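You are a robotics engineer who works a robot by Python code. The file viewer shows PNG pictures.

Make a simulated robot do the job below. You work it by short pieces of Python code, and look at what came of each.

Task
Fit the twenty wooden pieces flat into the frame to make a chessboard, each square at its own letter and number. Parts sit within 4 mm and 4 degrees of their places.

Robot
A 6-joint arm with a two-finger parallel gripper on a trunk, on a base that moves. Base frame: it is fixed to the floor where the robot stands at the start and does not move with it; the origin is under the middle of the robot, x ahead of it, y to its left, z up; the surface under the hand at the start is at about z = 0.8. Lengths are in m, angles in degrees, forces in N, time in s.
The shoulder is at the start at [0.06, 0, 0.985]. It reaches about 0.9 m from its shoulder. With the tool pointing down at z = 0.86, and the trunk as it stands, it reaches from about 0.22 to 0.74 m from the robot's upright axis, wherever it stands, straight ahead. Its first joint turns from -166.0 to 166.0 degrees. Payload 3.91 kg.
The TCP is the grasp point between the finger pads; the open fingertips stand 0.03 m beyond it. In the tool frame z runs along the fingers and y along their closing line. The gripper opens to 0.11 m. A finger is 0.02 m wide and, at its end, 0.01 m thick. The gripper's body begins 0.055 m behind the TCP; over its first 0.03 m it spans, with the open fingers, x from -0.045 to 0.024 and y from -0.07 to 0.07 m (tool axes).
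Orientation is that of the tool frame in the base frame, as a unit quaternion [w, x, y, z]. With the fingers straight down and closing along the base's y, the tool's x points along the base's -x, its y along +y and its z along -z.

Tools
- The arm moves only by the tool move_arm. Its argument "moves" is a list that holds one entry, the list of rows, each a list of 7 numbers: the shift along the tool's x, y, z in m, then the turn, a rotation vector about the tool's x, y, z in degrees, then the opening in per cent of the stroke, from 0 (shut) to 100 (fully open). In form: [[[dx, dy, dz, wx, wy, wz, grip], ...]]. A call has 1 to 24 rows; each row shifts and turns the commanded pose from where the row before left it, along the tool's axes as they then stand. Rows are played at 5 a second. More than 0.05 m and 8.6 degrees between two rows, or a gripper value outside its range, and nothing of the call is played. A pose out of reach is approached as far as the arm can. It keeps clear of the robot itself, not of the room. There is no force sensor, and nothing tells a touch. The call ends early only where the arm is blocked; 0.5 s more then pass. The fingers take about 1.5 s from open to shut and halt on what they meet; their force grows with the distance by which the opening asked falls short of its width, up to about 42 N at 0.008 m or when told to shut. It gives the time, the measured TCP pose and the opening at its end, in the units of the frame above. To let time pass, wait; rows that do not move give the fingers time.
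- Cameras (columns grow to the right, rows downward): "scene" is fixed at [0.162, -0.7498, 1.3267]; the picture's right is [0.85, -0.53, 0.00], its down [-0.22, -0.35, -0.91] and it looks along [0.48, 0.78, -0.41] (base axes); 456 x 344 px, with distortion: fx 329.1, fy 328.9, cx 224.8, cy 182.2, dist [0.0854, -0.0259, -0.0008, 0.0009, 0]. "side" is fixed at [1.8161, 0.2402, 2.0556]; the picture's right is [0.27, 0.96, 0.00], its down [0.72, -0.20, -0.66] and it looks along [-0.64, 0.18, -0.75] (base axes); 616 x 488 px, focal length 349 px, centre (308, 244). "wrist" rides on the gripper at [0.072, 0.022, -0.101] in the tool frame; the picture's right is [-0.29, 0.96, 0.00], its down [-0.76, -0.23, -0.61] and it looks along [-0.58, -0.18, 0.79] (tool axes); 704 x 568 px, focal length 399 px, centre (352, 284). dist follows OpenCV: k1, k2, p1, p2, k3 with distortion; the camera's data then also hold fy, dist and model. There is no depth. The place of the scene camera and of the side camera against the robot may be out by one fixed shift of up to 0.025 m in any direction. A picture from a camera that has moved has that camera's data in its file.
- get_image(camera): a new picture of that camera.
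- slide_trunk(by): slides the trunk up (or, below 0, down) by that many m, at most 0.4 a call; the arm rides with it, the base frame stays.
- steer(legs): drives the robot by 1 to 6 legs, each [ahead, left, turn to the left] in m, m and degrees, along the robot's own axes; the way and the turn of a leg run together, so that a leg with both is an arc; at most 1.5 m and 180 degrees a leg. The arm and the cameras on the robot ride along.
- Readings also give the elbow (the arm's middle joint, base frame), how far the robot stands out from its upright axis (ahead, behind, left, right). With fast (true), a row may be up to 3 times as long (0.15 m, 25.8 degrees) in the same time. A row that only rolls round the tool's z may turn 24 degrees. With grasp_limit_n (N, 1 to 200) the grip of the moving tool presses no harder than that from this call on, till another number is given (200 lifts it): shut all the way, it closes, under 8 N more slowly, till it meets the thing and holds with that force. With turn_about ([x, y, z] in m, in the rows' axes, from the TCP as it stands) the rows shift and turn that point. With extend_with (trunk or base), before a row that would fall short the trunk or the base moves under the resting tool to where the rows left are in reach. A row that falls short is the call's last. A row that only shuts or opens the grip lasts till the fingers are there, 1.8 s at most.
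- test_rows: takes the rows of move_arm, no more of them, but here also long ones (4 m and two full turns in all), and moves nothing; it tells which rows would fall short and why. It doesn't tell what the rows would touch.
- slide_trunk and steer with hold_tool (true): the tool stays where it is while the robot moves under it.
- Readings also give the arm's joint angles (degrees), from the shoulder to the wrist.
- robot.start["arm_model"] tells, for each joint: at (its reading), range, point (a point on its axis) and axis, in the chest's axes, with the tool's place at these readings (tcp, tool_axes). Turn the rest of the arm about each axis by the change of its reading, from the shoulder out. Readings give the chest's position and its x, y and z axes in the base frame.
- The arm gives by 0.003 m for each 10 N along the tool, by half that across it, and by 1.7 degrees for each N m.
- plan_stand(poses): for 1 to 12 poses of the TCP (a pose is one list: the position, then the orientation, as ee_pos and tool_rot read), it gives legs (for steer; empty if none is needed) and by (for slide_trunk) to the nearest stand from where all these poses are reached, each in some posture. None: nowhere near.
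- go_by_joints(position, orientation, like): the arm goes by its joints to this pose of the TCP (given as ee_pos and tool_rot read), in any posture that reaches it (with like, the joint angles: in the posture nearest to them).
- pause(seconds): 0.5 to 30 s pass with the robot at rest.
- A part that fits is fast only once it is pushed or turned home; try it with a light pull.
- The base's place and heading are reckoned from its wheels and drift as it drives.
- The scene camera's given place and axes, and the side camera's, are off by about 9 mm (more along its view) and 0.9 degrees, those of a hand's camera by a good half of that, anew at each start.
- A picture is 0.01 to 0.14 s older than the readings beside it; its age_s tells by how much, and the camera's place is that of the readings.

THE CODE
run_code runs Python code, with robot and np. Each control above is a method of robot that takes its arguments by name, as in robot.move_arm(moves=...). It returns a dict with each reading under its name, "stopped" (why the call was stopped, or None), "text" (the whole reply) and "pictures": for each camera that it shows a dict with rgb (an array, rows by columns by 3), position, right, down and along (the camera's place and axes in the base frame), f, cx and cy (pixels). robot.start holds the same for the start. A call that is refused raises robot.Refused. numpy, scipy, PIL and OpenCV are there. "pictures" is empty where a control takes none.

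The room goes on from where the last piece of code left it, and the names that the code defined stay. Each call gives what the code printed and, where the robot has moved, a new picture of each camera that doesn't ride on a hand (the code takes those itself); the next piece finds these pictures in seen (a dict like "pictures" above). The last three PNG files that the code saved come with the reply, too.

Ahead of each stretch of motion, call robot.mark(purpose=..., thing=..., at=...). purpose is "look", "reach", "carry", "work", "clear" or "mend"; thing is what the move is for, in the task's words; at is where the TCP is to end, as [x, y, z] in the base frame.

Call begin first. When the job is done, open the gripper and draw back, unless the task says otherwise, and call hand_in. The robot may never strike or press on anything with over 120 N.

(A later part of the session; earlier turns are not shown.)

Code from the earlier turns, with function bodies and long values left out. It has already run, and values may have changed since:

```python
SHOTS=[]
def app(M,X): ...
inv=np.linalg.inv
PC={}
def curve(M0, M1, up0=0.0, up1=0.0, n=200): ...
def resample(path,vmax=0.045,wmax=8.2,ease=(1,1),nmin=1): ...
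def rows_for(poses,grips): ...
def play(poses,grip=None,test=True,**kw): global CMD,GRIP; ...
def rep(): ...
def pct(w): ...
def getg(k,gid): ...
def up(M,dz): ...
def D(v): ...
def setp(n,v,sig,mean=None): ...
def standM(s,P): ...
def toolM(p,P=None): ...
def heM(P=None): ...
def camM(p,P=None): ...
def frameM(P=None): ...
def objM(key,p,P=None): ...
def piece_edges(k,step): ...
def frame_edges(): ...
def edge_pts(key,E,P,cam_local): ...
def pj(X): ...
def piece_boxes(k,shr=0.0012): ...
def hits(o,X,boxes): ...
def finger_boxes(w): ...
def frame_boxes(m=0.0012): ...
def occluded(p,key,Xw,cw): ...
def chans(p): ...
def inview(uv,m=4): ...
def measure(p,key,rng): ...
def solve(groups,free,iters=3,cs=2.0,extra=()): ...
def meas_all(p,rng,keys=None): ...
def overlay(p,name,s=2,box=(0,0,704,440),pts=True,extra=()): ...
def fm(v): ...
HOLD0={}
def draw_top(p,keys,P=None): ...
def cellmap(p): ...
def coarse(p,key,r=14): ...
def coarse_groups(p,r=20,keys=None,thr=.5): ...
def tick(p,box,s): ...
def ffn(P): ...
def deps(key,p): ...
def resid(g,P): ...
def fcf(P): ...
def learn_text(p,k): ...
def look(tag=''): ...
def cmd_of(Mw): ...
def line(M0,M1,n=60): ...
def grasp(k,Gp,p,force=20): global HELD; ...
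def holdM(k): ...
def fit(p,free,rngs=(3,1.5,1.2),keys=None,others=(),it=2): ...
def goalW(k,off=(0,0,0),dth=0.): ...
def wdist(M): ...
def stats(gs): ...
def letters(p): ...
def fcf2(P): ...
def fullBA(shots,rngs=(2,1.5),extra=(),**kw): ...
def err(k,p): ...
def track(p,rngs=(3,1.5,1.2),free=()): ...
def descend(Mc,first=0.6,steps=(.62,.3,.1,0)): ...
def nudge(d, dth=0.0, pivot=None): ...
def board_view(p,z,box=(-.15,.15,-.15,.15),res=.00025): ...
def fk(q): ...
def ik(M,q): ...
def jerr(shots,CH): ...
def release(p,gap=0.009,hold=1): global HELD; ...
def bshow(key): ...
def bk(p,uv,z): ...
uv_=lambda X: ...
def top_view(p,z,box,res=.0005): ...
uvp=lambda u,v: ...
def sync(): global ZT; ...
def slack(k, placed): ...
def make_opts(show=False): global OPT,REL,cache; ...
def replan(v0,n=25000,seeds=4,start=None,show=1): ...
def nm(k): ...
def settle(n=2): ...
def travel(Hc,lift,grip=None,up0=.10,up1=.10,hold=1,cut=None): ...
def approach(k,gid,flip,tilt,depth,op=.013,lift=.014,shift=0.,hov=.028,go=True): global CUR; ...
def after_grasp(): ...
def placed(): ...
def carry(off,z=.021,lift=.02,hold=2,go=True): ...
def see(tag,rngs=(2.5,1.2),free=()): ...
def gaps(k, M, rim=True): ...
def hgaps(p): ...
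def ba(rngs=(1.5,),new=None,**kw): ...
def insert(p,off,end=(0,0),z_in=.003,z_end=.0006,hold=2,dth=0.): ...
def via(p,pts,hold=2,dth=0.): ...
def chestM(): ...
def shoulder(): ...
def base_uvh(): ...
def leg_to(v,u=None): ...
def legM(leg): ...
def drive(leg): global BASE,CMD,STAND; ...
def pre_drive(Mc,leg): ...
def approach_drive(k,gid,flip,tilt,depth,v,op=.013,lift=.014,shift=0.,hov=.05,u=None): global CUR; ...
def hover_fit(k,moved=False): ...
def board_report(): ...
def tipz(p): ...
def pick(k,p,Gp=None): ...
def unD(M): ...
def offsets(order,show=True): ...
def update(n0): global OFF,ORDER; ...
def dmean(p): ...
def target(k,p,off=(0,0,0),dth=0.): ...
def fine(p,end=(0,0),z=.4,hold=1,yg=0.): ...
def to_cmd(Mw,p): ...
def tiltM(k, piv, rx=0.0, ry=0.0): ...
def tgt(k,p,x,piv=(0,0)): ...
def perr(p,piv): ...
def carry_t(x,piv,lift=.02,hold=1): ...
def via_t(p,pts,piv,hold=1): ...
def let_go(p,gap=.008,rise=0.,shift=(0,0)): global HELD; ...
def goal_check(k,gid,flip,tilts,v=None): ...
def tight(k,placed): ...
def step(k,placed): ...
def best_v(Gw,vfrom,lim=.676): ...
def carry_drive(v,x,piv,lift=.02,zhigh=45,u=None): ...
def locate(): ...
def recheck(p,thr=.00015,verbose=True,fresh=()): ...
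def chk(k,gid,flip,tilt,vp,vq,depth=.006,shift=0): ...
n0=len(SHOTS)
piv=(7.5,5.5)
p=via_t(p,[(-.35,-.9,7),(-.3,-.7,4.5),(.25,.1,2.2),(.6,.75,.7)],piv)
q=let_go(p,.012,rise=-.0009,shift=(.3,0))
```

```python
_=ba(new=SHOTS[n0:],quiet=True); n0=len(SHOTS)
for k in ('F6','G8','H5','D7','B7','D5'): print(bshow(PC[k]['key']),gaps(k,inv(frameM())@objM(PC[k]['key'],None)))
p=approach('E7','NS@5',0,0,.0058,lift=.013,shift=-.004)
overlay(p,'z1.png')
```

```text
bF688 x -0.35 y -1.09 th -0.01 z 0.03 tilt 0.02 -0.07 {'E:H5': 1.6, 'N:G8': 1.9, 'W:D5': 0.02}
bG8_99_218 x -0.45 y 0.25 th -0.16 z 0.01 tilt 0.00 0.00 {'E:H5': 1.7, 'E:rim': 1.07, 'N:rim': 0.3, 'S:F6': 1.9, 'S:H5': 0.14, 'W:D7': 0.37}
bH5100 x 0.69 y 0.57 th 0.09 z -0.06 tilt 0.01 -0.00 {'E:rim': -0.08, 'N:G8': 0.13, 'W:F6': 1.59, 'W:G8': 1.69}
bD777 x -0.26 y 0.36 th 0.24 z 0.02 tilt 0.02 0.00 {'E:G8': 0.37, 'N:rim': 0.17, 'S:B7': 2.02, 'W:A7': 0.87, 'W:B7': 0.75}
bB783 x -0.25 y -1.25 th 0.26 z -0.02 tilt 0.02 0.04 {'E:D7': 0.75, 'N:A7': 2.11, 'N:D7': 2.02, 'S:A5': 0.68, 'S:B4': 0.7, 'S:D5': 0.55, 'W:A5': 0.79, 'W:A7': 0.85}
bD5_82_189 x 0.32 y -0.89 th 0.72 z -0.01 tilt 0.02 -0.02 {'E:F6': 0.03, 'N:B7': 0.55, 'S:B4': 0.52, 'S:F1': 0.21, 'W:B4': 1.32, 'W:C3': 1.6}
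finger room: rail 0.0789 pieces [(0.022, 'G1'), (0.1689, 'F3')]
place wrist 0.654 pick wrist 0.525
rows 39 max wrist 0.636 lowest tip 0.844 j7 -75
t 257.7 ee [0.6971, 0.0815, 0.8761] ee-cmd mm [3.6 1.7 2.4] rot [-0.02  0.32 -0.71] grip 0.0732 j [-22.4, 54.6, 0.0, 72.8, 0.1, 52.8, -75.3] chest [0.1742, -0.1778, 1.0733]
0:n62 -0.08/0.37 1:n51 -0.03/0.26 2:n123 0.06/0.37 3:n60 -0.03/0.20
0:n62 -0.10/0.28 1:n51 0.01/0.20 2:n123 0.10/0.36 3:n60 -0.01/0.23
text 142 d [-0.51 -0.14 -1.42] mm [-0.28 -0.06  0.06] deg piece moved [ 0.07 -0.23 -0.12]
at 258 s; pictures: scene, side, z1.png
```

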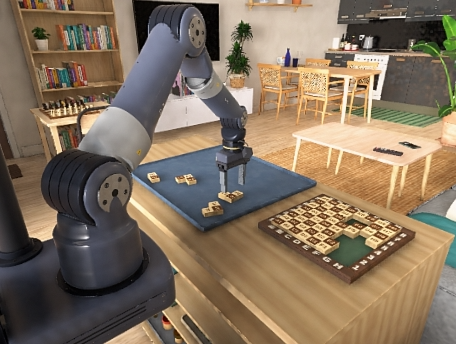

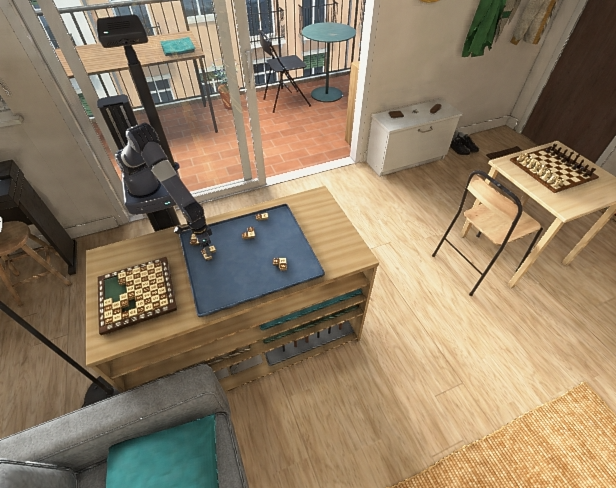

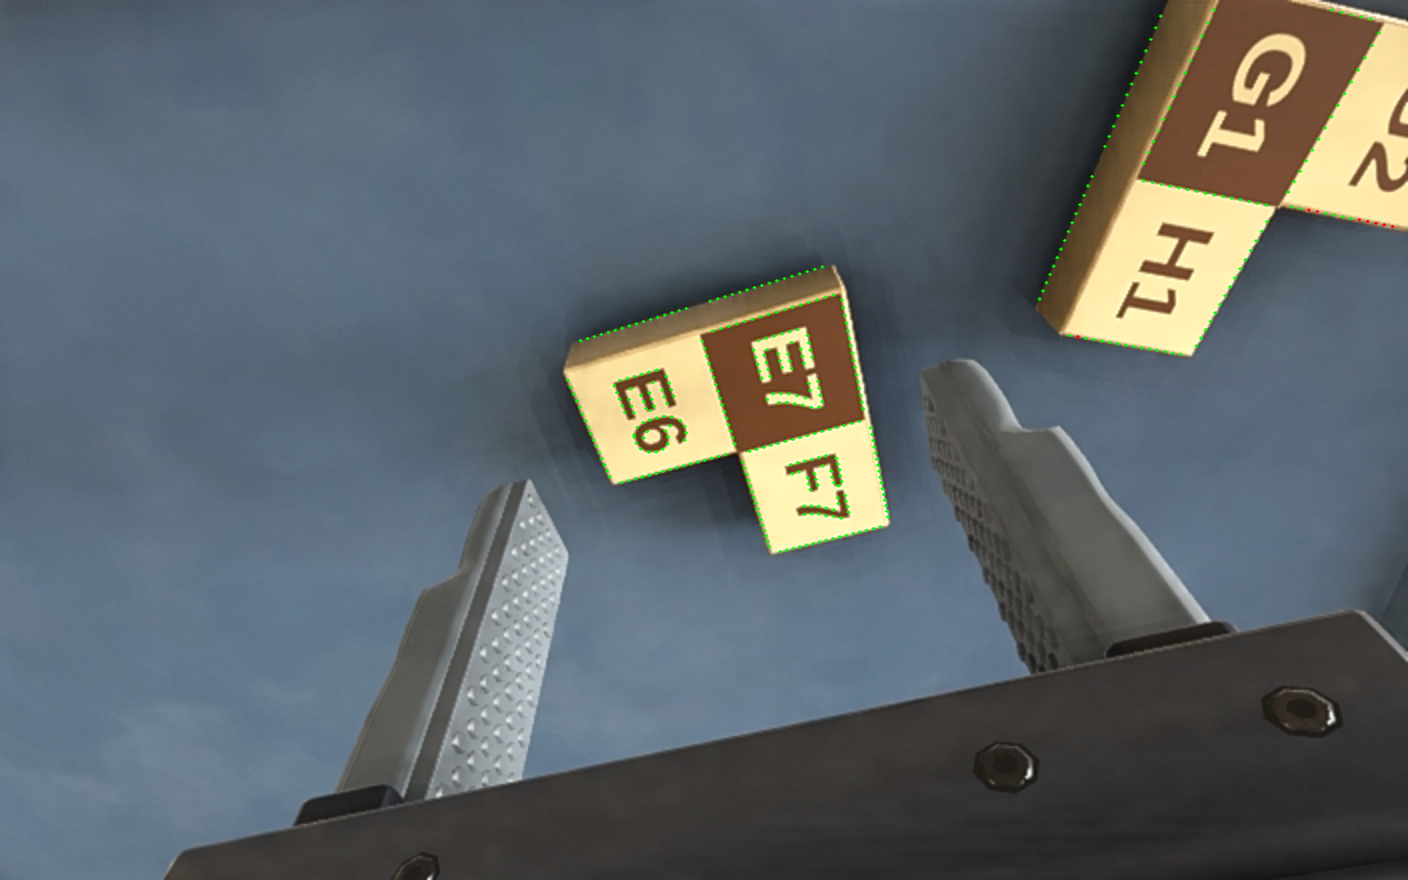

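```python
q=pick('E7',p)
print('tip in piece',(app(inv(objM(PC['E7']['key'],q))@toolM(q),[[0,0,.03]])*1e3).round(2))
piv=(4.01,6)
p=carry_t((1.0,-0.15,19.5,0,6),piv,lift=.022)
overlay(p,'z1.png')
```

```text
correction in tool axes [ 0.53  0.07 28.78] mm [0.15 0.04 0.09] deg
0:n48 -0.10/0.27 1:n38 -0.03/0.11 2:n94 0.11/0.25 3:n32 -0.05/0.14 4:n142 -0.01/0.21
grip 0.0584 hold [ 0.39  0.04 -0.7 ] mm [ 0.38 -0.04  0.16] deg d [ 0.33 -0.17 -1.37] mm [-0.06 -0.09 -0.1 ] deg
tip in piece [[-6.41 -5.05 -5.06]]
rows 28 max wrist 0.650 lowest tip 0.844 j7 79
t 267.0 ee [0.8835, -0.2405, 0.8752] ee-cmd mm [ 0.  -1.2  1.8] rot [ 0.06  0.18 -0.73] grip 0.0584 j [10.3, 72.8, 0.0, 34.7, -6.2, 72.0, 82.0] chest [0.1748, -0.1782, 1.075]
0:n290 -0.04/0.18 1:n331 0.03/0.13 4:n1117 -0.03/0.20 12:n64 0.32/0.67 L:n3 0.42
  ERR [-0.87  0.22 22.92] mm [-0.33 -6.01 -0.01] deg | d [ 0.09  0.49 -1.02] mm [ 0.23 -0.01 -0.01] deg | hold [ 0.42  0.01 -0.77] mm [ 0.28 -0.04  0.16] deg
pivot off [ 0.85  0.12 20.45] mm, turn [-0.34 -6.   -0.01] deg {'E:F6': -0.43, 'E:G8': -0.47, 'N:D7': 0.86, 'N:G8': 0.76, 'S:D5': 1.34, 'S:F6': 1.82, 'W:B7': 1.54, 'W:D7': 1.55} 15.86
at 267 s; pictures: scene, side, z1.png
```

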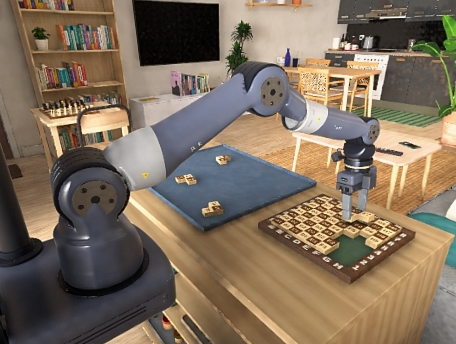

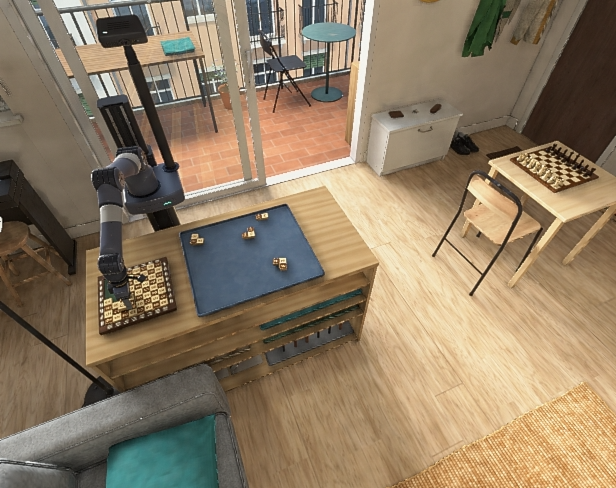

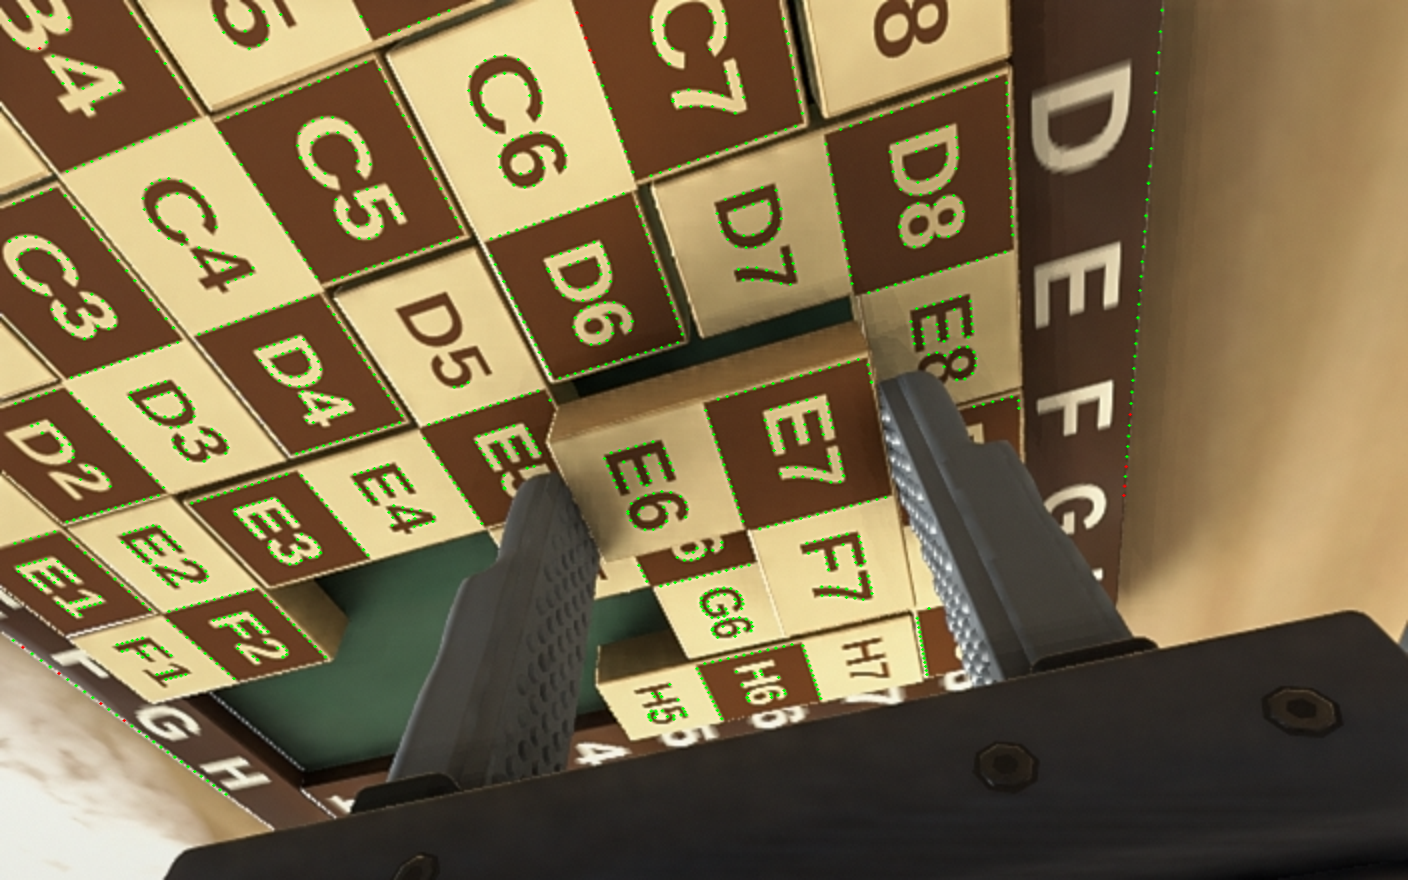

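```python
p=via_t(p,[(.9,-.2,16.3,0,6),(.9,-.2,13.3,0,6),(.0,-.2,13.1,0,6),(-1.0,-.2,13.1,0,6),(-1.65,-.2,13.1,0,6)],piv)
overlay(p,'z1.png')
```

```text
0:n276 -0.01/0.23 1:n311 0.03/0.22 4:n1038 -0.01/0.27 11:n3 -0.81/1.20 12:n49 -0.34/1.03 L:n2 0.82
  ERR [-2.9  -0.58 14.93] mm [-0.3  -5.94 -0.  ] deg | d [-0.35  0.11 -0.09] mm [ 0.48  0.07 -0.03] deg | hold [ 0.43  0.02 -0.79] mm [ 0.28 -0.05  0.16] deg
moved B7 0.68 mm: [-0.25 -1.25  0.26] -> [-0.91 -1.08 -0.19]
moved D7 0.40 mm: [-0.26  0.36  0.24] -> [-0.73  0.27 -0.19]
0:n292 -0.04/0.18 1:n314 0.03/0.13 4:n1110 -0.02/0.22 11:n1 -0.57/0.84 12:n61 0.24/0.68 L:n2 0.55
pivot off [-1.3  -0.7  12.33] mm, turn [-0.37 -6.03  0.07] deg {'E:F6': 1.7, 'E:G8': 1.68, 'N:D7': 1.41, 'N:G8': 1.51, 'S:D5': 0.58, 'S:F6': 1.03, 'W:B7': 0.19, 'W:D7': 0.01} tip 7.73
at 268 s; pictures: scene, side, z1.png
```

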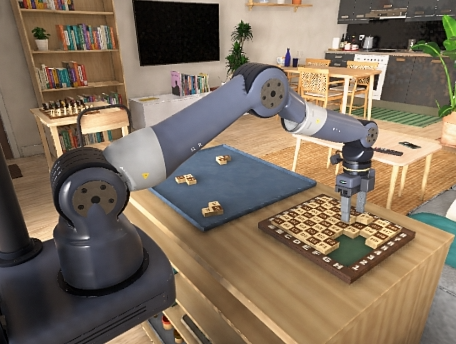

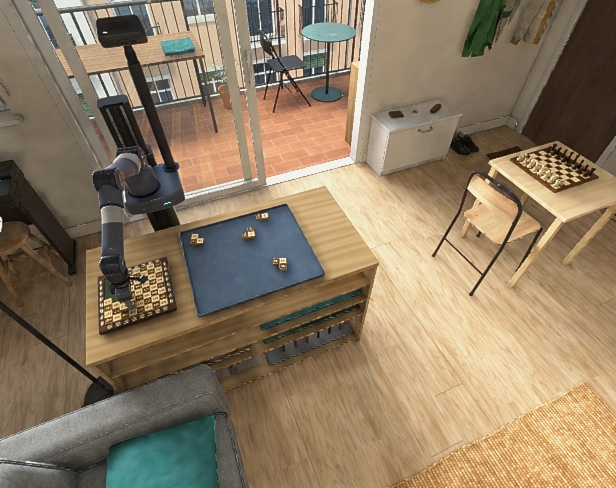

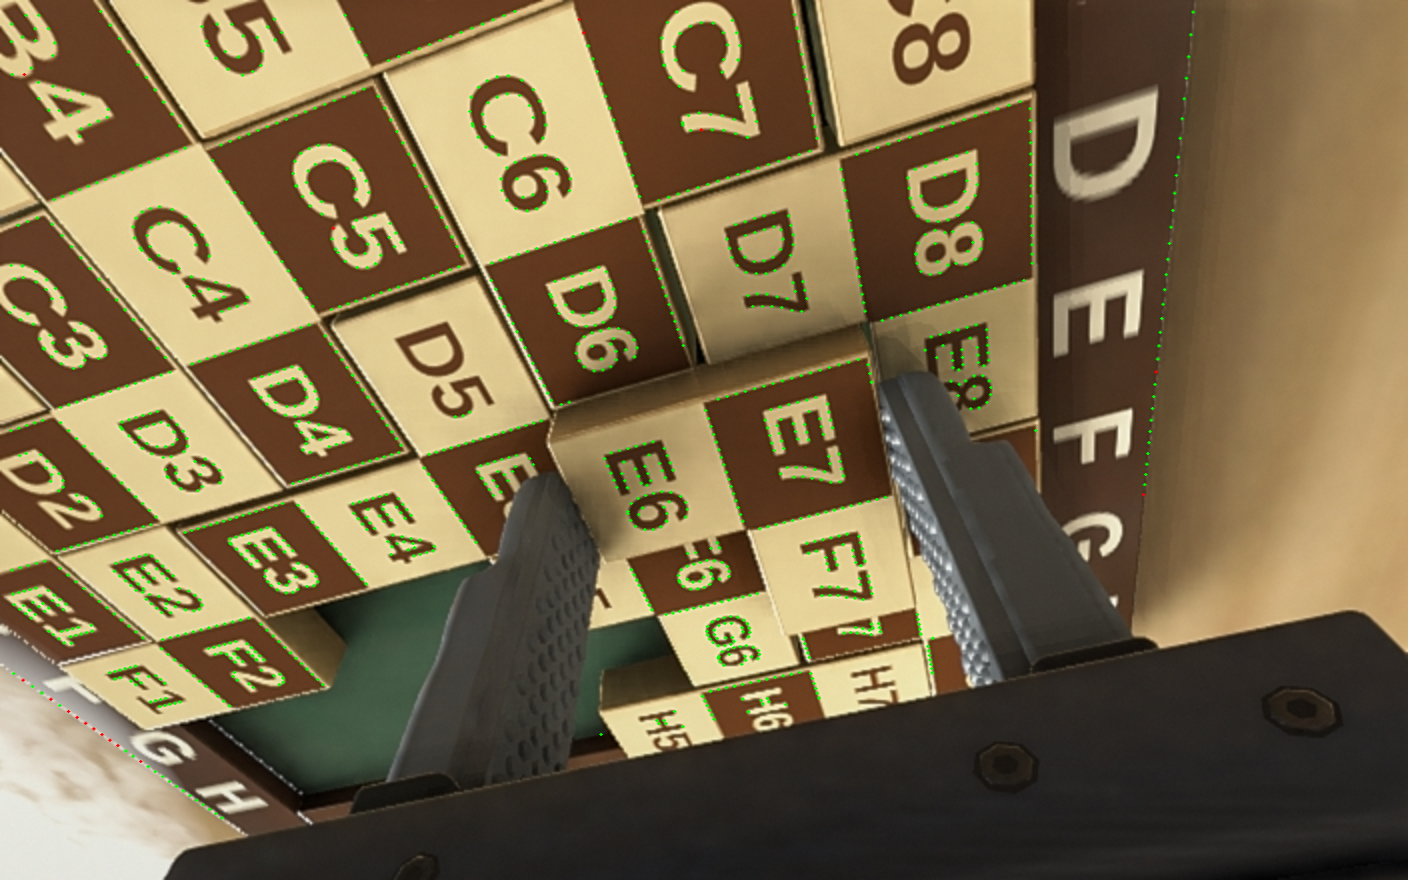

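```python
p=via_t(p,[(-1.15,-.15,12.7,0,4.5),(-1.1,-.15,12.3,0,3),(-1.0,-.15,11.7,0,1.2),(-.9,-.15,10.6,0,0),(-.8,-.15,8.2,0,0),(-.8,-.15,6.2,0,0)],piv)
overlay(p,'z1.png')
```

```text
0:n285 -0.10/0.28 1:n324 0.04/0.15 4:n1132 -0.02/0.25 11:n1 -0.84/1.25 12:n42 0.04/0.57 L:n2 0.84
  ERR [-0.87 -0.5   5.82] mm [ 0.36  0.14 -0.04] deg | d [-0.05 -0.27  0.06] mm [ 0.03  0.13 -0.03] deg | hold [ 0.43  0.02 -0.78] mm [ 0.26 -0.05  0.16] deg
pivot off [-0.9  -0.39  5.83] mm, turn [ 0.35  0.12 -0.04] deg {'E:F6': 1.17, 'E:G8': 0.94, 'N:D7': 1.17, 'N:G8': 1.34, 'S:D5': 0.81, 'S:F6': 1.25, 'W:B7': 0.6, 'W:D7': 0.47} tip 0.72
at 270 s; pictures: scene, side, z1.png
```

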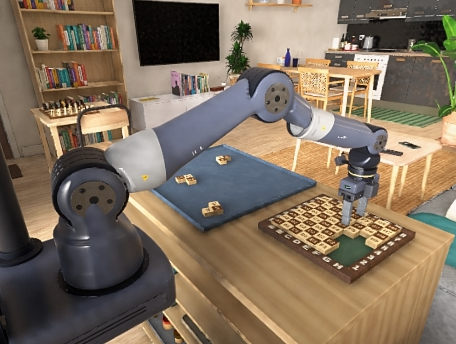

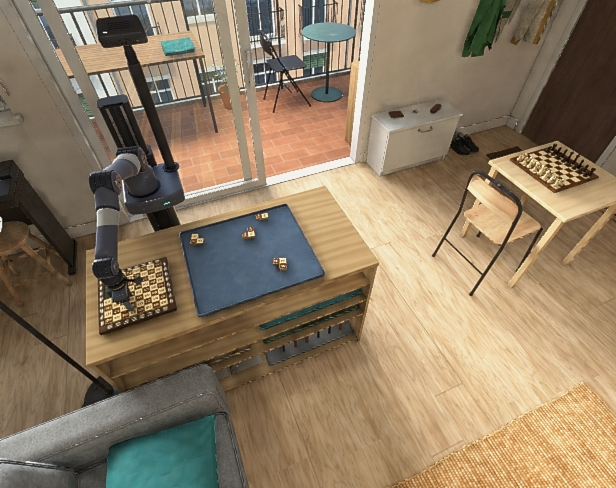

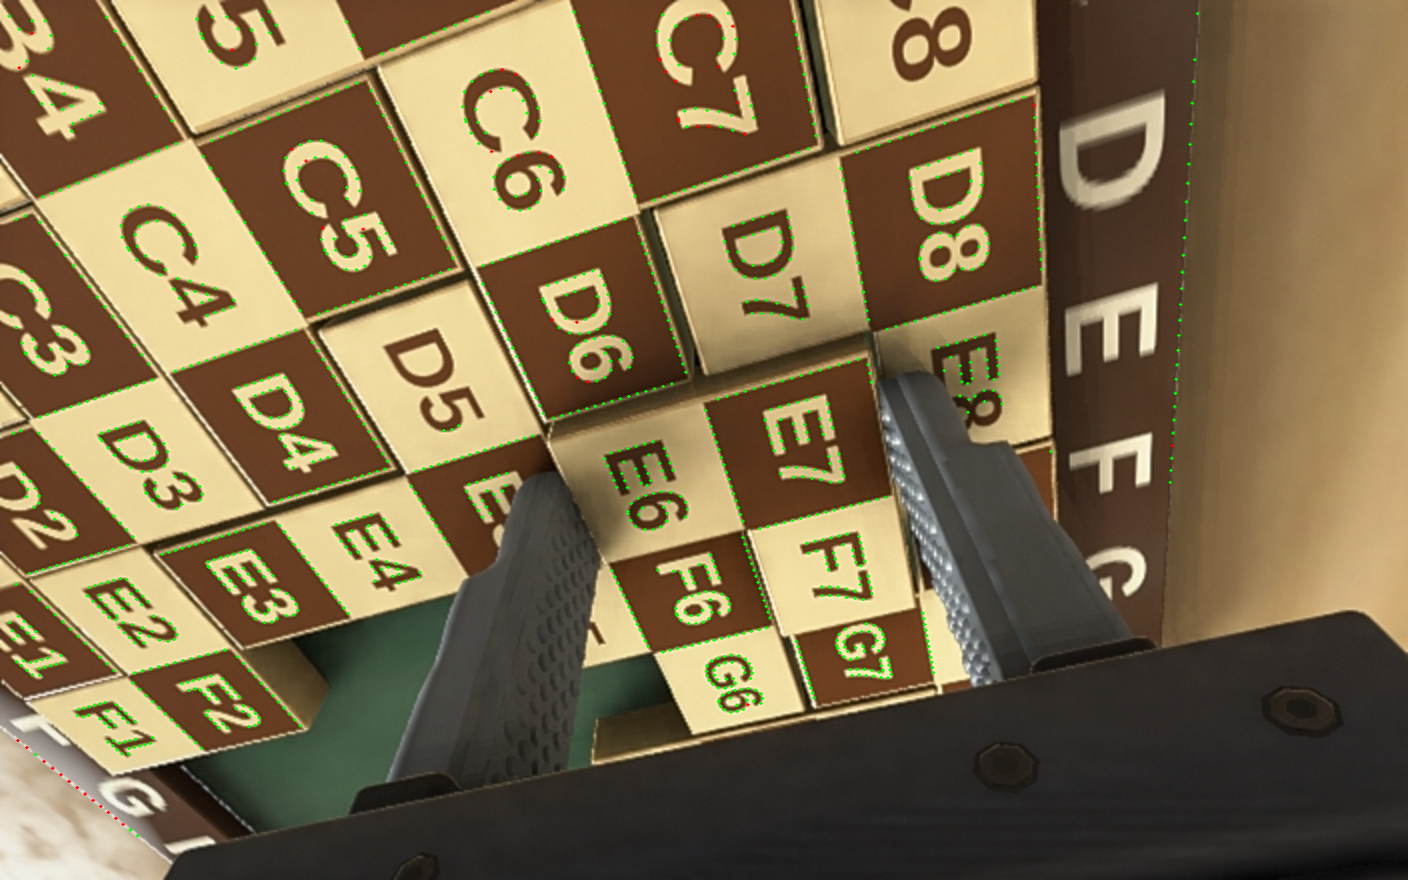

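```python
q=let_go(p,.007,rise=.0005,shift=(.1,.4))
overlay(q,'z1.png')
```

```text
0:n290 -0.07/0.28 1:n393 0.03/0.16 4:n1112 -0.01/0.25 12:n36 -0.03/0.45 L:n2 0.74
  d [-0.56 -0.36 -0.42] mm [ 0.09  0.12 -0.03] deg
bE7106 x -0.87 y -1.07 th 0.06 z -0.08 tilt 0.28 0.05 {'E:F6': 1.11, 'E:G8': 0.92, 'N:D7': 1.75, 'N:G8': 1.86, 'S:D5': 0.22, 'S:F6': 0.68, 'W:B7': 0.63, 'W:D7': 0.45}
flat: bE7106 x -0.89 y -1.07 th -0.01 z -0.02 tilt 0.01 0.00
at 271 s; pictures: scene, side, z1.png
```

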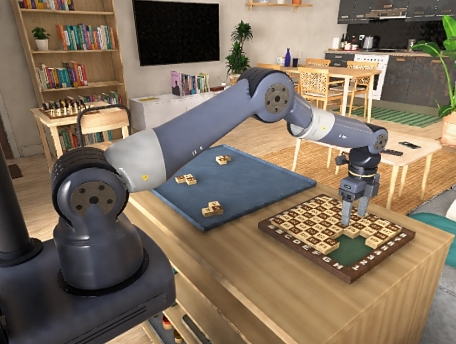

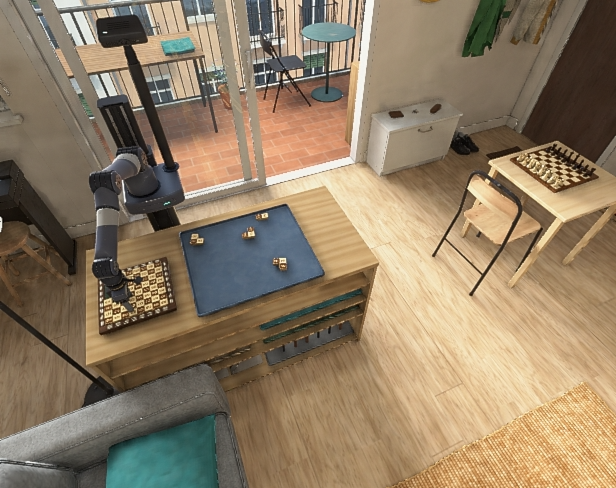

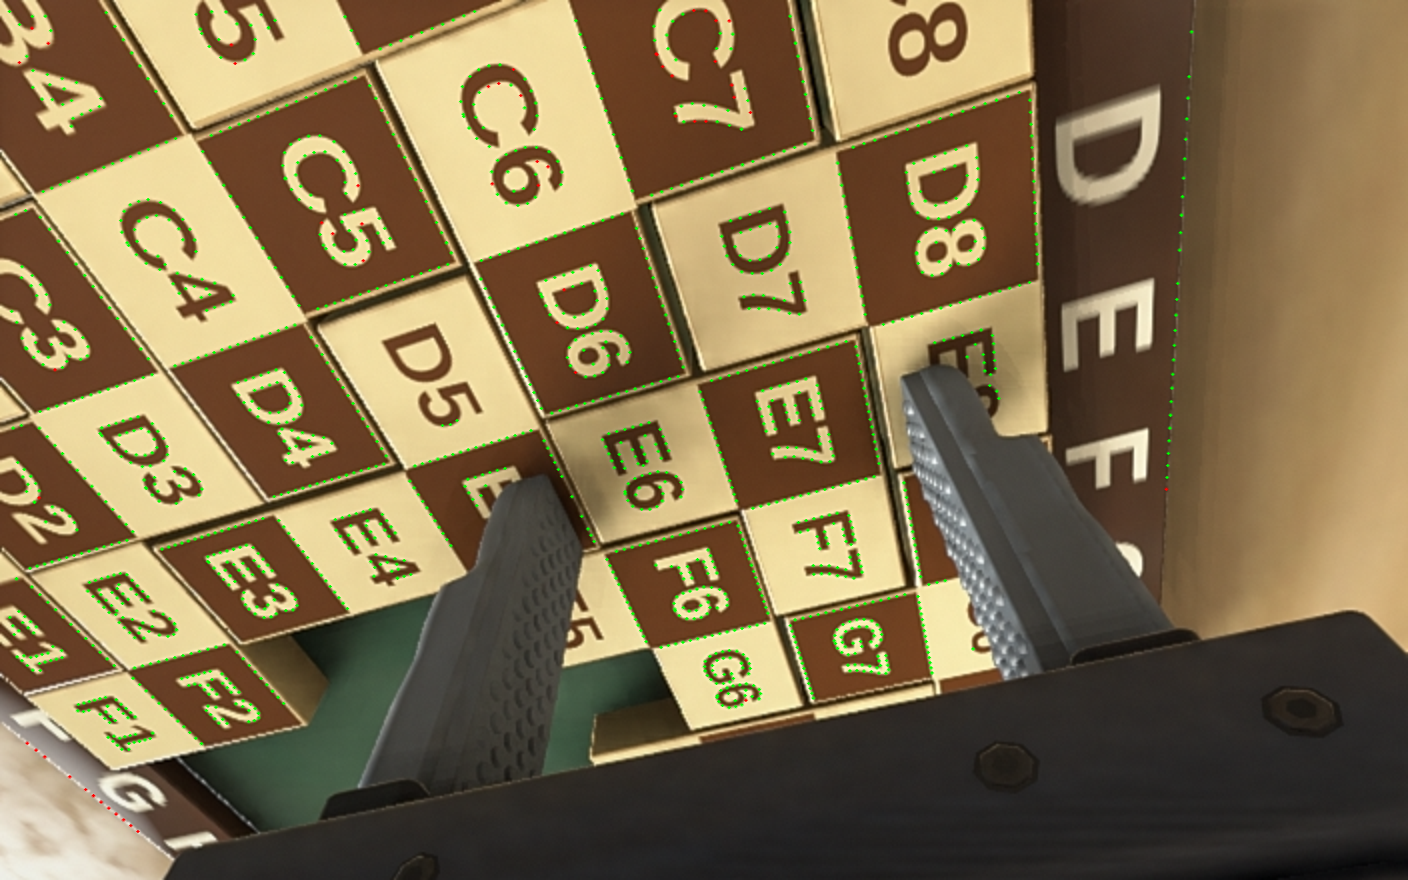

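```python
_=ba(new=SHOTS[n0:],quiet=True); n0=len(SHOTS)
board_report()
for t in (0,4,8,-4,-8):
    chk('G5','EW@4',1,t,.14,-.06)
chk('G5','EW@4',0,0,.14,-.06)
for v in (-.06,):
    for fl in (0,1):
        chk('H2','EW@2.5',fl,0,v,v); chk('G1','NS@7',fl,0,v,v); chk('F3','NS@6',fl,0,v,v);  chk('F3','EW@3',fl,0,v,v)
```

```text
bA125 x -0.47 y -0.60 th -0.13 z -0.04 tilt 0.02 -0.01 {'E:B2': 0.59, 'E:C1': 0.49, 'N:A3': 0.19, 'N:B2': 0.29, 'S:rim': -0.01, 'W:rim': 0.14}
bB7_104_226 x -1.04 y -1.04 th -0.19 z -0.00 tilt 0.02 0.01 {'E:D7': 0.6, 'E:E7': 0.68, 'N:A7': 1.83, 'N:D7': 2.0, 'S:A5': 1.13, 'S:B4': 0.79, 'S:D5': 0.44, 'W:A5': -0.09, 'W:A7': 0.21}
bE7106 x -0.96 y -1.06 th 0.02 z -0.03 tilt 0.01 0.00 {'E:F6': 1.16, 'E:G8': 1.01, 'N:D7': 1.75, 'N:G8': 1.93, 'S:D5': 0.2, 'S:F6': 0.65, 'W:B7': 0.68, 'W:D7': 0.54}
bC119 x -0.53 y -0.42 th -0.36 z 0.00 tilt -0.01 0.05 {'E:F1': 0.0, 'N:B2': -0.13, 'N:C3': 0.01, 'N:F1': 0.53, 'S:rim': -0.04, 'W:A1': 0.49}
bA3_82_186 x -0.50 y -0.97 th -0.08 z -0.06 tilt 0.00 -0.00 {'E:B2': 0.66, 'E:B4': 0.37, 'N:A5': 0.0, 'S:A1': 0.19, 'W:rim': 0.12}
bB2_61 x -0.39 y -0.87 th 0.08 z -0.02 tilt -0.02 -0.00 {'E:C3': 0.33, 'N:B4': -0.01, 'N:C3': 0.51, 'S:A1': 0.29, 'S:C1': -0.12, 'W:A1': 0.59, 'W:A3': 0.66}
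bC3_61 x -0.50 y -0.94 th -0.24 z -0.03 tilt -0.01 -0.05 {'E:D5': 1.6, 'E:F1': 0.16, 'N:B4': 0.01, 'S:B2': 0.51, 'S:C1': 0.01, 'W:B2': 0.33}
bB4_83_192 x -0.65 y -1.35 th 0.23 z -0.04 tilt 0.04 -0.01 {'E:D5': 1.28, 'N:A5': 0.48, 'N:B7': 0.79, 'N:D5': 0.48, 'S:B2': -0.01, 'S:C3': 0.0, 'W:A3': 0.38, 'W:A5': 0.24}
bH5100 x 0.70 y 0.57 th 0.08 z 0.00 tilt 0.01 0.00 {'E:rim': -0.1, 'N:G8': 0.14, 'W:F6': 1.64, 'W:G8': 1.72}
bD7_104_227 x -0.88 y 0.23 th -0.24 z 0.12 tilt 0.02 0.01 {'E:E7': 0.53, 'E:G8': 0.97, 'N:rim': 0.32, 'S:B7': 2.0, 'S:E7': 1.75, 'W:A7': 0.34, 'W:B7': 0.61}
bA768 x -0.63 y 0.33 th -0.02 z 0.06 tilt 0.04 -0.00 {'E:B7': 0.21, 'E:D7': 0.34, 'N:rim': 0.31, 'S:A5': 2.47, 'S:B7': 1.83, 'W:rim': 0.02}
bA5_82_188 x -0.44 y -1.53 th 0.02 z -0.00 tilt 0.02 -0.00 {'E:B4': 0.24, 'E:B7': -0.1, 'N:A7': 2.47, 'N:B7': 1.13, 'S:A3': 0.0, 'S:B4': 0.48, 'W:rim': 0.21}
bF143 x -1.03 y -0.71 th -0.20 z 0.00 tilt -0.01 0.01 {'N:D5': 0.17, 'S:C1': 0.53, 'S:rim': -0.14, 'W:C1': 0.0, 'W:C3': 0.16}
bF688 x -0.39 y -1.13 th -0.06 z -0.04 tilt 0.01 -0.05 {'E:H5': 1.64, 'N:E7': 0.65, 'N:G8': 1.97, 'W:D5': -0.06, 'W:E7': 1.16}
bG8_99_218 x -0.46 y 0.25 th -0.14 z 0.01 tilt -0.01 -0.00 {'E:H5': 1.72, 'E:rim': 1.07, 'N:rim': 0.31, 'S:E7': 1.93, 'S:F6': 1.97, 'S:H5': 0.14, 'W:D7': 0.97, 'W:E7': 1.02}
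bD5_82_189 x 0.33 y -0.92 th 0.71 z -0.00 tilt 0.02 -0.03 {'E:F6': -0.05, 'N:B7': 0.43, 'N:E7': 0.19, 'S:B4': 0.49, 'S:F1': 0.2, 'W:B4': 1.28, 'W:C3': 1.6}
G5 EW@4 1 0 pick@0.14 0.679 j7 31 | place@-0.06 0.663 j7 -31 | best (0.15271028386407656, 0.6605, 0.297) (-0.037509693334689787, 0.5653, -0.408)
G5 EW@4 1 4 pick@0.14 0.665 j7 32 | place@-0.06 0.649 j7 -32 | best (0.09930932939845691, 0.645, 0.302) (-0.01364089902083887, 0.5489, -0.408)
G5 EW@4 1 8 pick@0.14 0.652 j7 33 | place@-0.06 0.635 j7 -33 | best (0.060555256423471926, 0.6295, 0.307) (0.008118048116063481, 0.5326, -0.408)
G5 EW@4 1 -4 pick@0.14 0.693 j7 31 | place@-0.06 0.677 j7 -30 | best (0.2914032919903523, 0.6761, 0.291) (-0.06380317153954868, 0.5817, -0.408)
G5 EW@4 1 -8 pick@0.14 0.707 j7 30 | place@-0.06 0.691 j7 -30 | best (0.28623232579128927, 0.6915, 0.286) (-0.09297596730245639, 0.598, -0.408)
G5 EW@4 0 0 pick@0.14 0.679 j7 -148 | place@-0.06 0.663 j7 148 | best (0.15271028386407656, 0.6605, 0.297) (-0.037509693334689787, 0.5653, -0.408)
H2 EW@2.5 0 0 pick@-0.06 0.514 j7 147 | place@-0.06 0.634 j7 145 | best (-0.26497373965946747, 0.3525, 0.312) (0.008393097054725296, 0.5203, -0.423)
G1 NS@7 0 0 pick@-0.06 0.378 j7 -66 | place@-0.06 0.592 j7 55 | best (-0.3, 0.3761, -0.033) (0.07218634322693179, 0.4903, -0.393)
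F3 NS@6 0 0 pick@-0.06 0.526 j7 -137 | place@-0.06 0.628 j7 61 | best (-0.2931381066883161, 0.4489, 0.212) (0.029390835431937934, 0.5503, -0.363)
F3 EW@3 0 0 pick@-0.06 0.526 j7 -45 | place@-0.06 0.622 j7 149 | best (-0.28570286353634483, 0.4371, 0.23) (0.034618600003697375, 0.5353, -0.378)
H2 EW@2.5 1 0 pick@-0.06 0.514 j7 -32 | place@-0.06 0.634 j7 -34 | best (-0.26497373965946747, 0.3525, 0.312) (0.008393097054725296, 0.5203, -0.423)
G1 NS@7 1 0 pick@-0.06 0.378 j7 113 | place@-0.06 0.592 j7 -124 | best (-0.3, 0.3761, -0.033) (0.07218634322693179, 0.4903, -0.393)
F3 NS@6 1 0 pick@-0.06 0.526 j7 42 | place@-0.06 0.628 j7 -118 | best (-0.2931381066883161, 0.4489, 0.212) (0.029390835431937934, 0.5503, -0.363)
F3 EW@3 1 0 pick@-0.06 0.526 j7 134 | place@-0.06 0.622 j7 -30 | best (-0.28570286353634483, 0.4371, 0.23) (0.034618600003697375, 0.5353, -0.378)
at 271 s; pictures: none, as the robot has not moved
```

```python
for k,M in HOLD0.items():
    G=inv(M); tip=G@np.array([0,0,.03,1]); tl=np.degrees(np.arccos(-G[2,2]))
    print(k,'tilt %.0f'%tl,'tip',(tip[:3]*1e3).round(1),'low %.1f'%(tip[2]*1e3-10*np.sin(np.radians(tl))))
for t in (12,14,16,18):
    chk('G5','EW@4',1,t,0.,0.,.007,-.002)
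for t in (0,4): chk('H2','EW@2.5',1,t,0,0)
chk('G1','NS@7',0,0,0,0); chk('F3','NS@6',1,0,0,0); chk('F3','NS@6',0,0,0,0);chk('F3','EW@3',0,0,0,0);chk('F3','EW@3',1,0,0,0)
```

```text
hA56 tilt 0 tip [ 0.  0. -8.] low -8.0
hC115 tilt 0 tip [ 0.   0.  -6.5] low -6.5
hA121 tilt 0 tip [-10.  20.  -6.] low -6.0
hB227 tilt 16 tip [-10.   21.   -7.7] low -10.5
hC335 tilt 16 tip [-20.   10.   -4.7] low -7.5
hF140 tilt 0 tip [10. -5. -6.] low -6.0
hD545 tilt 0 tip [ 7.5 -7.5 -8. ] low -8.0
hA352 tilt 0 tip [ 0. 15. -6.] low -6.0
hB458 tilt 0 tip [ 0.   7.5 -5.5] low -5.5
hA764 tilt 4 tip [-22.5 -22.5  -5.6] low -6.3
hD770 tilt 17 tip [-10.   -5.   -4.1] low -7.0
hB779 tilt 0 tip [-2.   0.  -5.5] low -5.5
hF685 tilt 20 tip [20.  10.  -7.6] low -11.0
hG890 tilt 4 tip [  0.  -20.   -8.3] low -9.0
hH596 tilt 0 tip [  0.  -29.5  -5.8] low -5.8
hE7102 tilt 0 tip [-6.  -5.  -5.8] low -5.8
G5 EW@4 1 12 pick@0.00 0.691 j7 45 | place@0.00 0.659 j7 -38 | best (0.03317540417364134, 0.6161, 0.311) (0.025618360839715137, 0.5184, -0.408)
G5 EW@4 1 14 pick@0.00 0.686 j7 45 | place@0.00 0.653 j7 -38 | best (0.019502528970057165, 0.6085, 0.314) (0.03499618112276892, 0.5104, -0.408)
G5 EW@4 1 16 pick@0.00 0.680 j7 46 | place@0.00 0.647 j7 -39 | best (0.0069672292144823955, 0.601, 0.316) (0.04396158200208061, 0.5025, -0.408)
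G5 EW@4 1 18 pick@0.00 0.675 j7 46 | place@0.00 0.640 j7 -39 | best (-0.004583137236064627, 0.5935, 0.319) (0.05253183539472639, 0.4946, -0.408)
H2 EW@2.5 1 0 pick@0.00 0.472 j7 -37 | place@0.00 0.670 j7 -39 | best (-0.26497373965946747, 0.3525, 0.312) (0.008393097054725296, 0.5203, -0.423)
H2 EW@2.5 1 4 pick@0.00 0.459 j7 -38 | place@0.00 0.657 j7 -39 | best (-0.2829460881606552, 0.3494, 0.296) (0.02742683388210848, 0.5039, -0.423)
G1 NS@7 0 0 pick@0.00 0.378 j7 -75 | place@0.00 0.628 j7 51 | best (-0.3, 0.3761, -0.033) (0.07218634322693179, 0.4903, -0.393)
F3 NS@6 1 0 pick@0.00 0.497 j7 36 | place@0.00 0.659 j7 -123 | best (-0.2931381066883161, 0.4489, 0.212) (0.029390835431937934, 0.5503, -0.363)
F3 NS@6 0 0 pick@0.00 0.497 j7 -143 | place@0.00 0.659 j7 56 | best (-0.2931381066883161, 0.4489, 0.212) (0.029390835431937934, 0.5503, -0.363)
F3 EW@3 0 0 pick@0.00 0.495 j7 -50 | place@0.00 0.655 j7 144 | best (-0.28570286353634483, 0.4371, 0.23) (0.034618600003697375, 0.5353, -0.378)
F3 EW@3 1 0 pick@0.00 0.495 j7 129 | place@0.00 0.655 j7 -35 | best (-0.28570286353634483, 0.4371, 0.23) (0.034618600003697375, 0.5353, -0.378)
at 271 s; pictures: none, as the robot has not moved
```

```python
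p=approach_drive('G5','EW@4',1,16,.007,.012,lift=.008,shift=-.002,hov=.04)
overlay(p,'z1.png')
```

```text
finger room: rail 0.1005 pieces [(0.1686, 'F3'), (0.2756, 'H2')]
pick wrist 0.675 leg [-0.004665558754585641, 0.20355892927036676, 0.0]
rows 15 max wrist 0.674 lowest tip 0.854 j7 45
drove [-0.0047  0.2036  0.    ] odometry [ -4.19 202.59   0.  ] mm [ 0.    0.   -0.08] deg stopped None t 276.6
t 276.6 ee [0.8308, 0.3849, 0.8864] ee-cmd mm [ 4.9 -3.7  0.8] rot [-0.06  0.19 -0.47] grip 0.0725 j [-27.1, 78.9, 0.0, 21.1, -12.1, 69.3, 48.8] chest [0.1489, 0.022, 1.075]
0:n30 0.02/0.05 1:n60 0.03/0.16 2:n15 0.33/0.49 3:n30 0.06/0.11
0:n30 0.02/0.06 1:n60 0.02/0.15 2:n15 0.32/0.47 3:n30 0.05/0.07
text 139 d [-0.25 -0.04 -0.95] mm [ 0.05  0.04 -0.06] deg piece moved [0. 0. 0.]
stand [2.19 3.68 0.18] mm [ 0.02 -0.03  0.37] deg base u,v,h [ 0.1536  0.0081 -0.0047]
at 277 s; pictures: scene, side, z1.png
```

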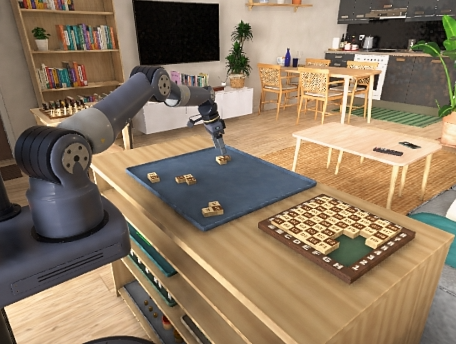

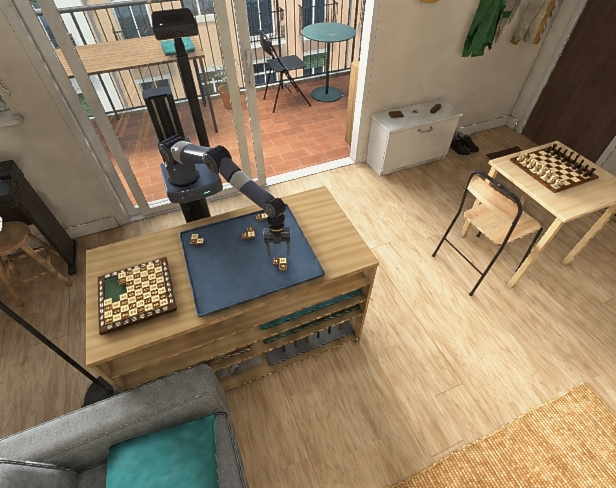

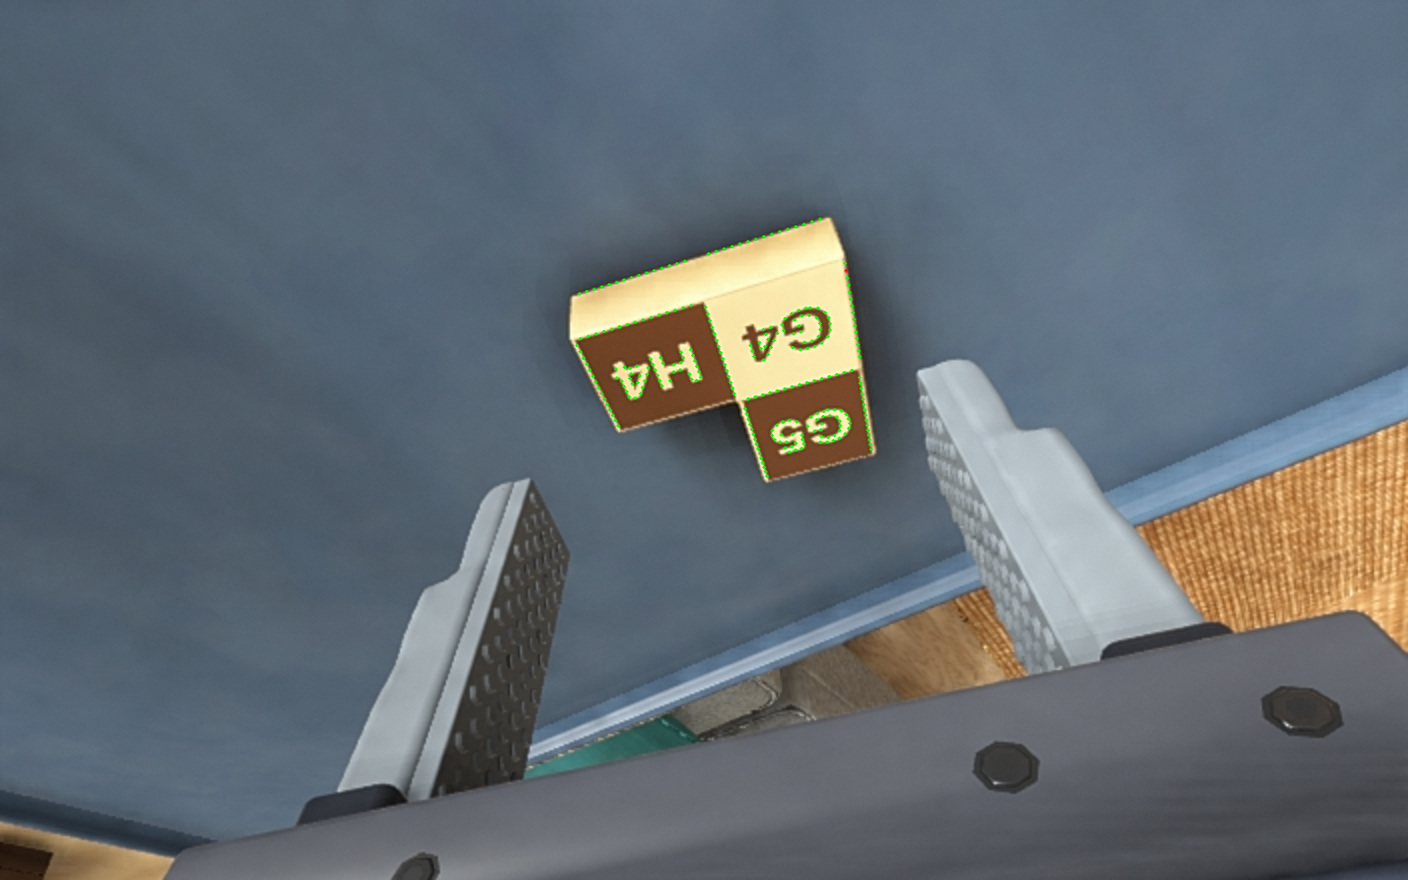

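```python
print('wrist',wdist(to_cmd(objM('tG5',None)@CUR['Gp'],p)))
q=pick('G5',p)
print('tip in piece',(app(inv(objM(PC['G5']['key'],q))@toolM(q),[[0,0,.03],[.01,0,.03]])*1e3).round(2))
overlay(q,'z1.png')
```

```text
wrist 0.6782591504732387
correction in tool axes [ 8.15  1.66 39.41] mm [0.04 0.03 0.26] deg
0:n32 0.05/0.09 1:n50 -0.01/0.12 2:n1 1.34/1.98 4:n139 0.02/0.13
grip 0.0587 hold [ 0.08 -0.19 -0.67] mm [ 0.21  0.41 -0.07] deg d [0. 0. 0.] mm [0. 0. 0.] deg
tip in piece [[  4.95  -7.81  -3.51]
 [  4.99 -17.43  -6.23]]
at 279 s; pictures: scene, side, z1.png
```

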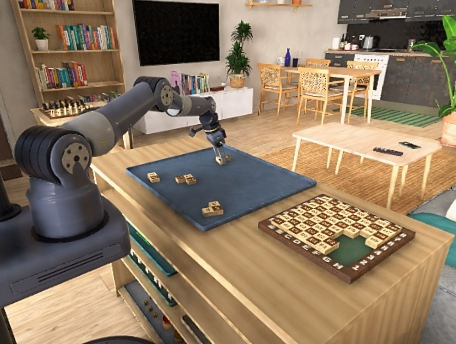

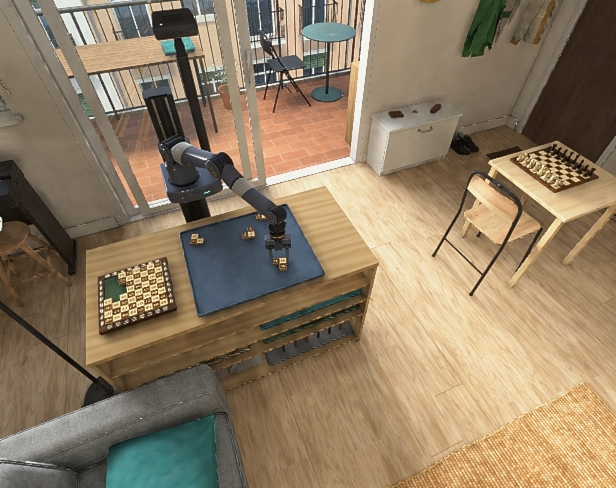

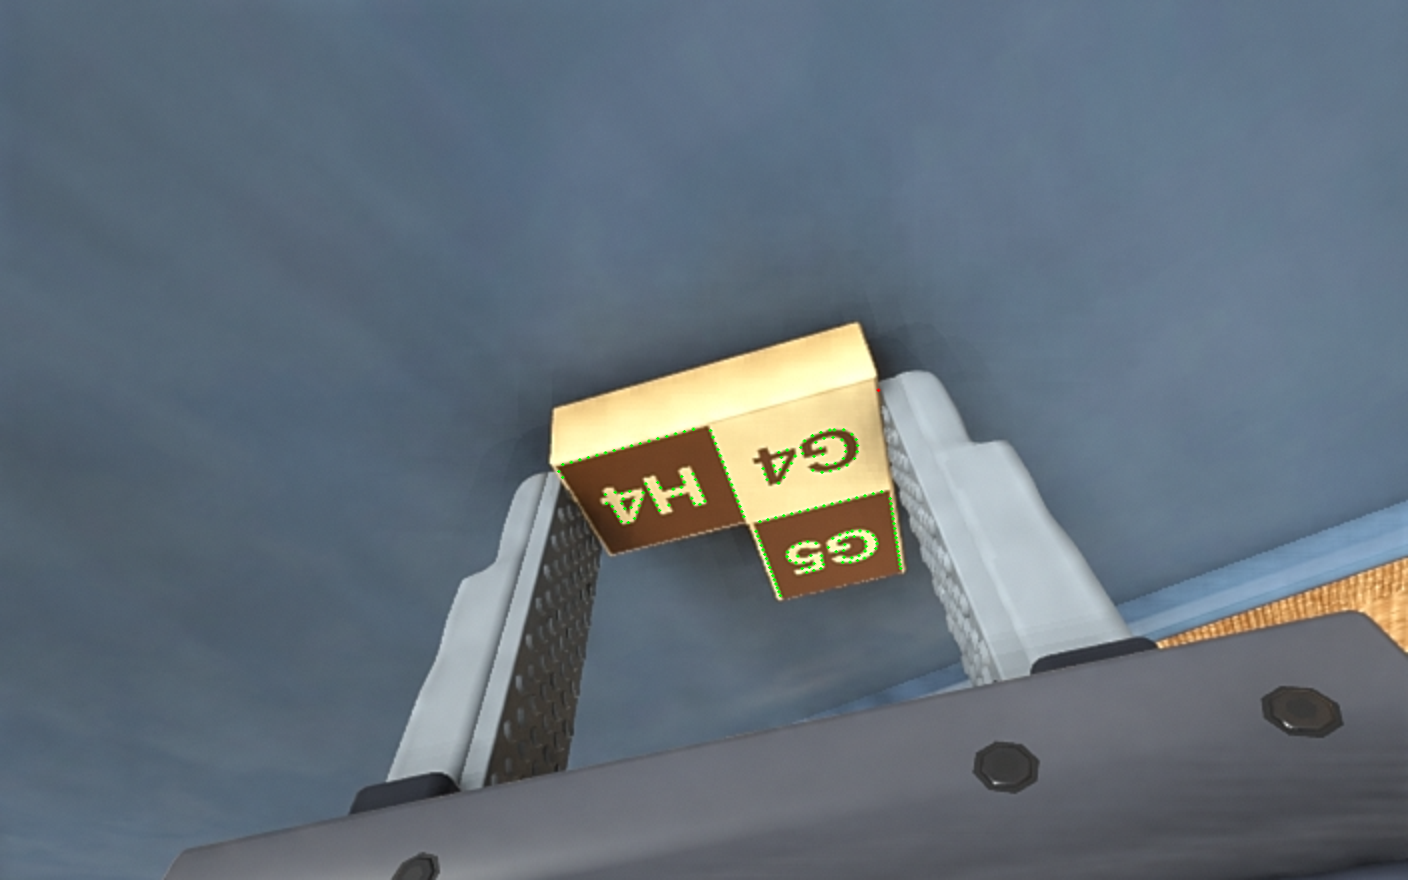

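```python
piv=(6.83,3.83)
Hc=tgt('G5',None,(0.2,-2.8,25),piv); poses,gs=travel(Hc,.022,None,up0=.07,up1=.09,hold=1)
robot.mark(purpose='carry',thing=nm('G5'),at=cmd_of(goalW('G5')@inv(holdM('G5')))[:3,3].tolist())
play(poses,gs); rep(); p=locate(); recheck(p); print(perr(p,piv),hgaps(p),tipz(p))
overlay(p,'z1.png')
```

```text
rows 22 max wrist 0.678 lowest tip 0.849 j7 -39
t 284.8 ee [0.8076, -0.3278, 0.8815] ee-cmd mm [-1.7 -4.   3.8] rot [-0.2   0.22 -0.3 ] grip 0.0587 j [39.3, 73.1, 0.0, 34.3, 10.8, 60.5, -43.7] chest [0.1488, 0.0194, 1.0747]
coarse 8 [ 0.2  2.5  1.2  0.7 35.6  6.8  1.5  1.2]
coarse 8 [0.7 2.1 2.6 0.9 0.3 0.9 1.8 2.2]
0:n186 -0.02/0.14 1:n255 0.02/0.14 4:n636 0.00/0.19 11:n26 0.37/0.55 12:n88 -0.18/0.27 L:n4 0.20
stand [2.55 2.29 0.34] mm [-0.05 -0.05  0.42] deg base u,v,h [ 0.1539  0.0058 -0.0039] d [-0.47 -0.07 -1.77] mm [ 0.09  0.24 -0.1 ] deg
  ERR [ 1.1  -2.36 27.47] mm [-0.29 -0.22  0.12] deg hold [ 0.07 -0.15 -0.73] mm [ 0.14  0.37 -0.07] deg
pivot off [ 1.16 -2.43 27.47] mm, turn [-0.29 -0.22  0.13] deg {'E:H5': 0.22, 'E:rim': -0.55, 'N:F6': 1.85, 'N:H5': 3.54, 'W:F6': 2.09} 20.98
at 285 s; pictures: scene, side, z1.png
```

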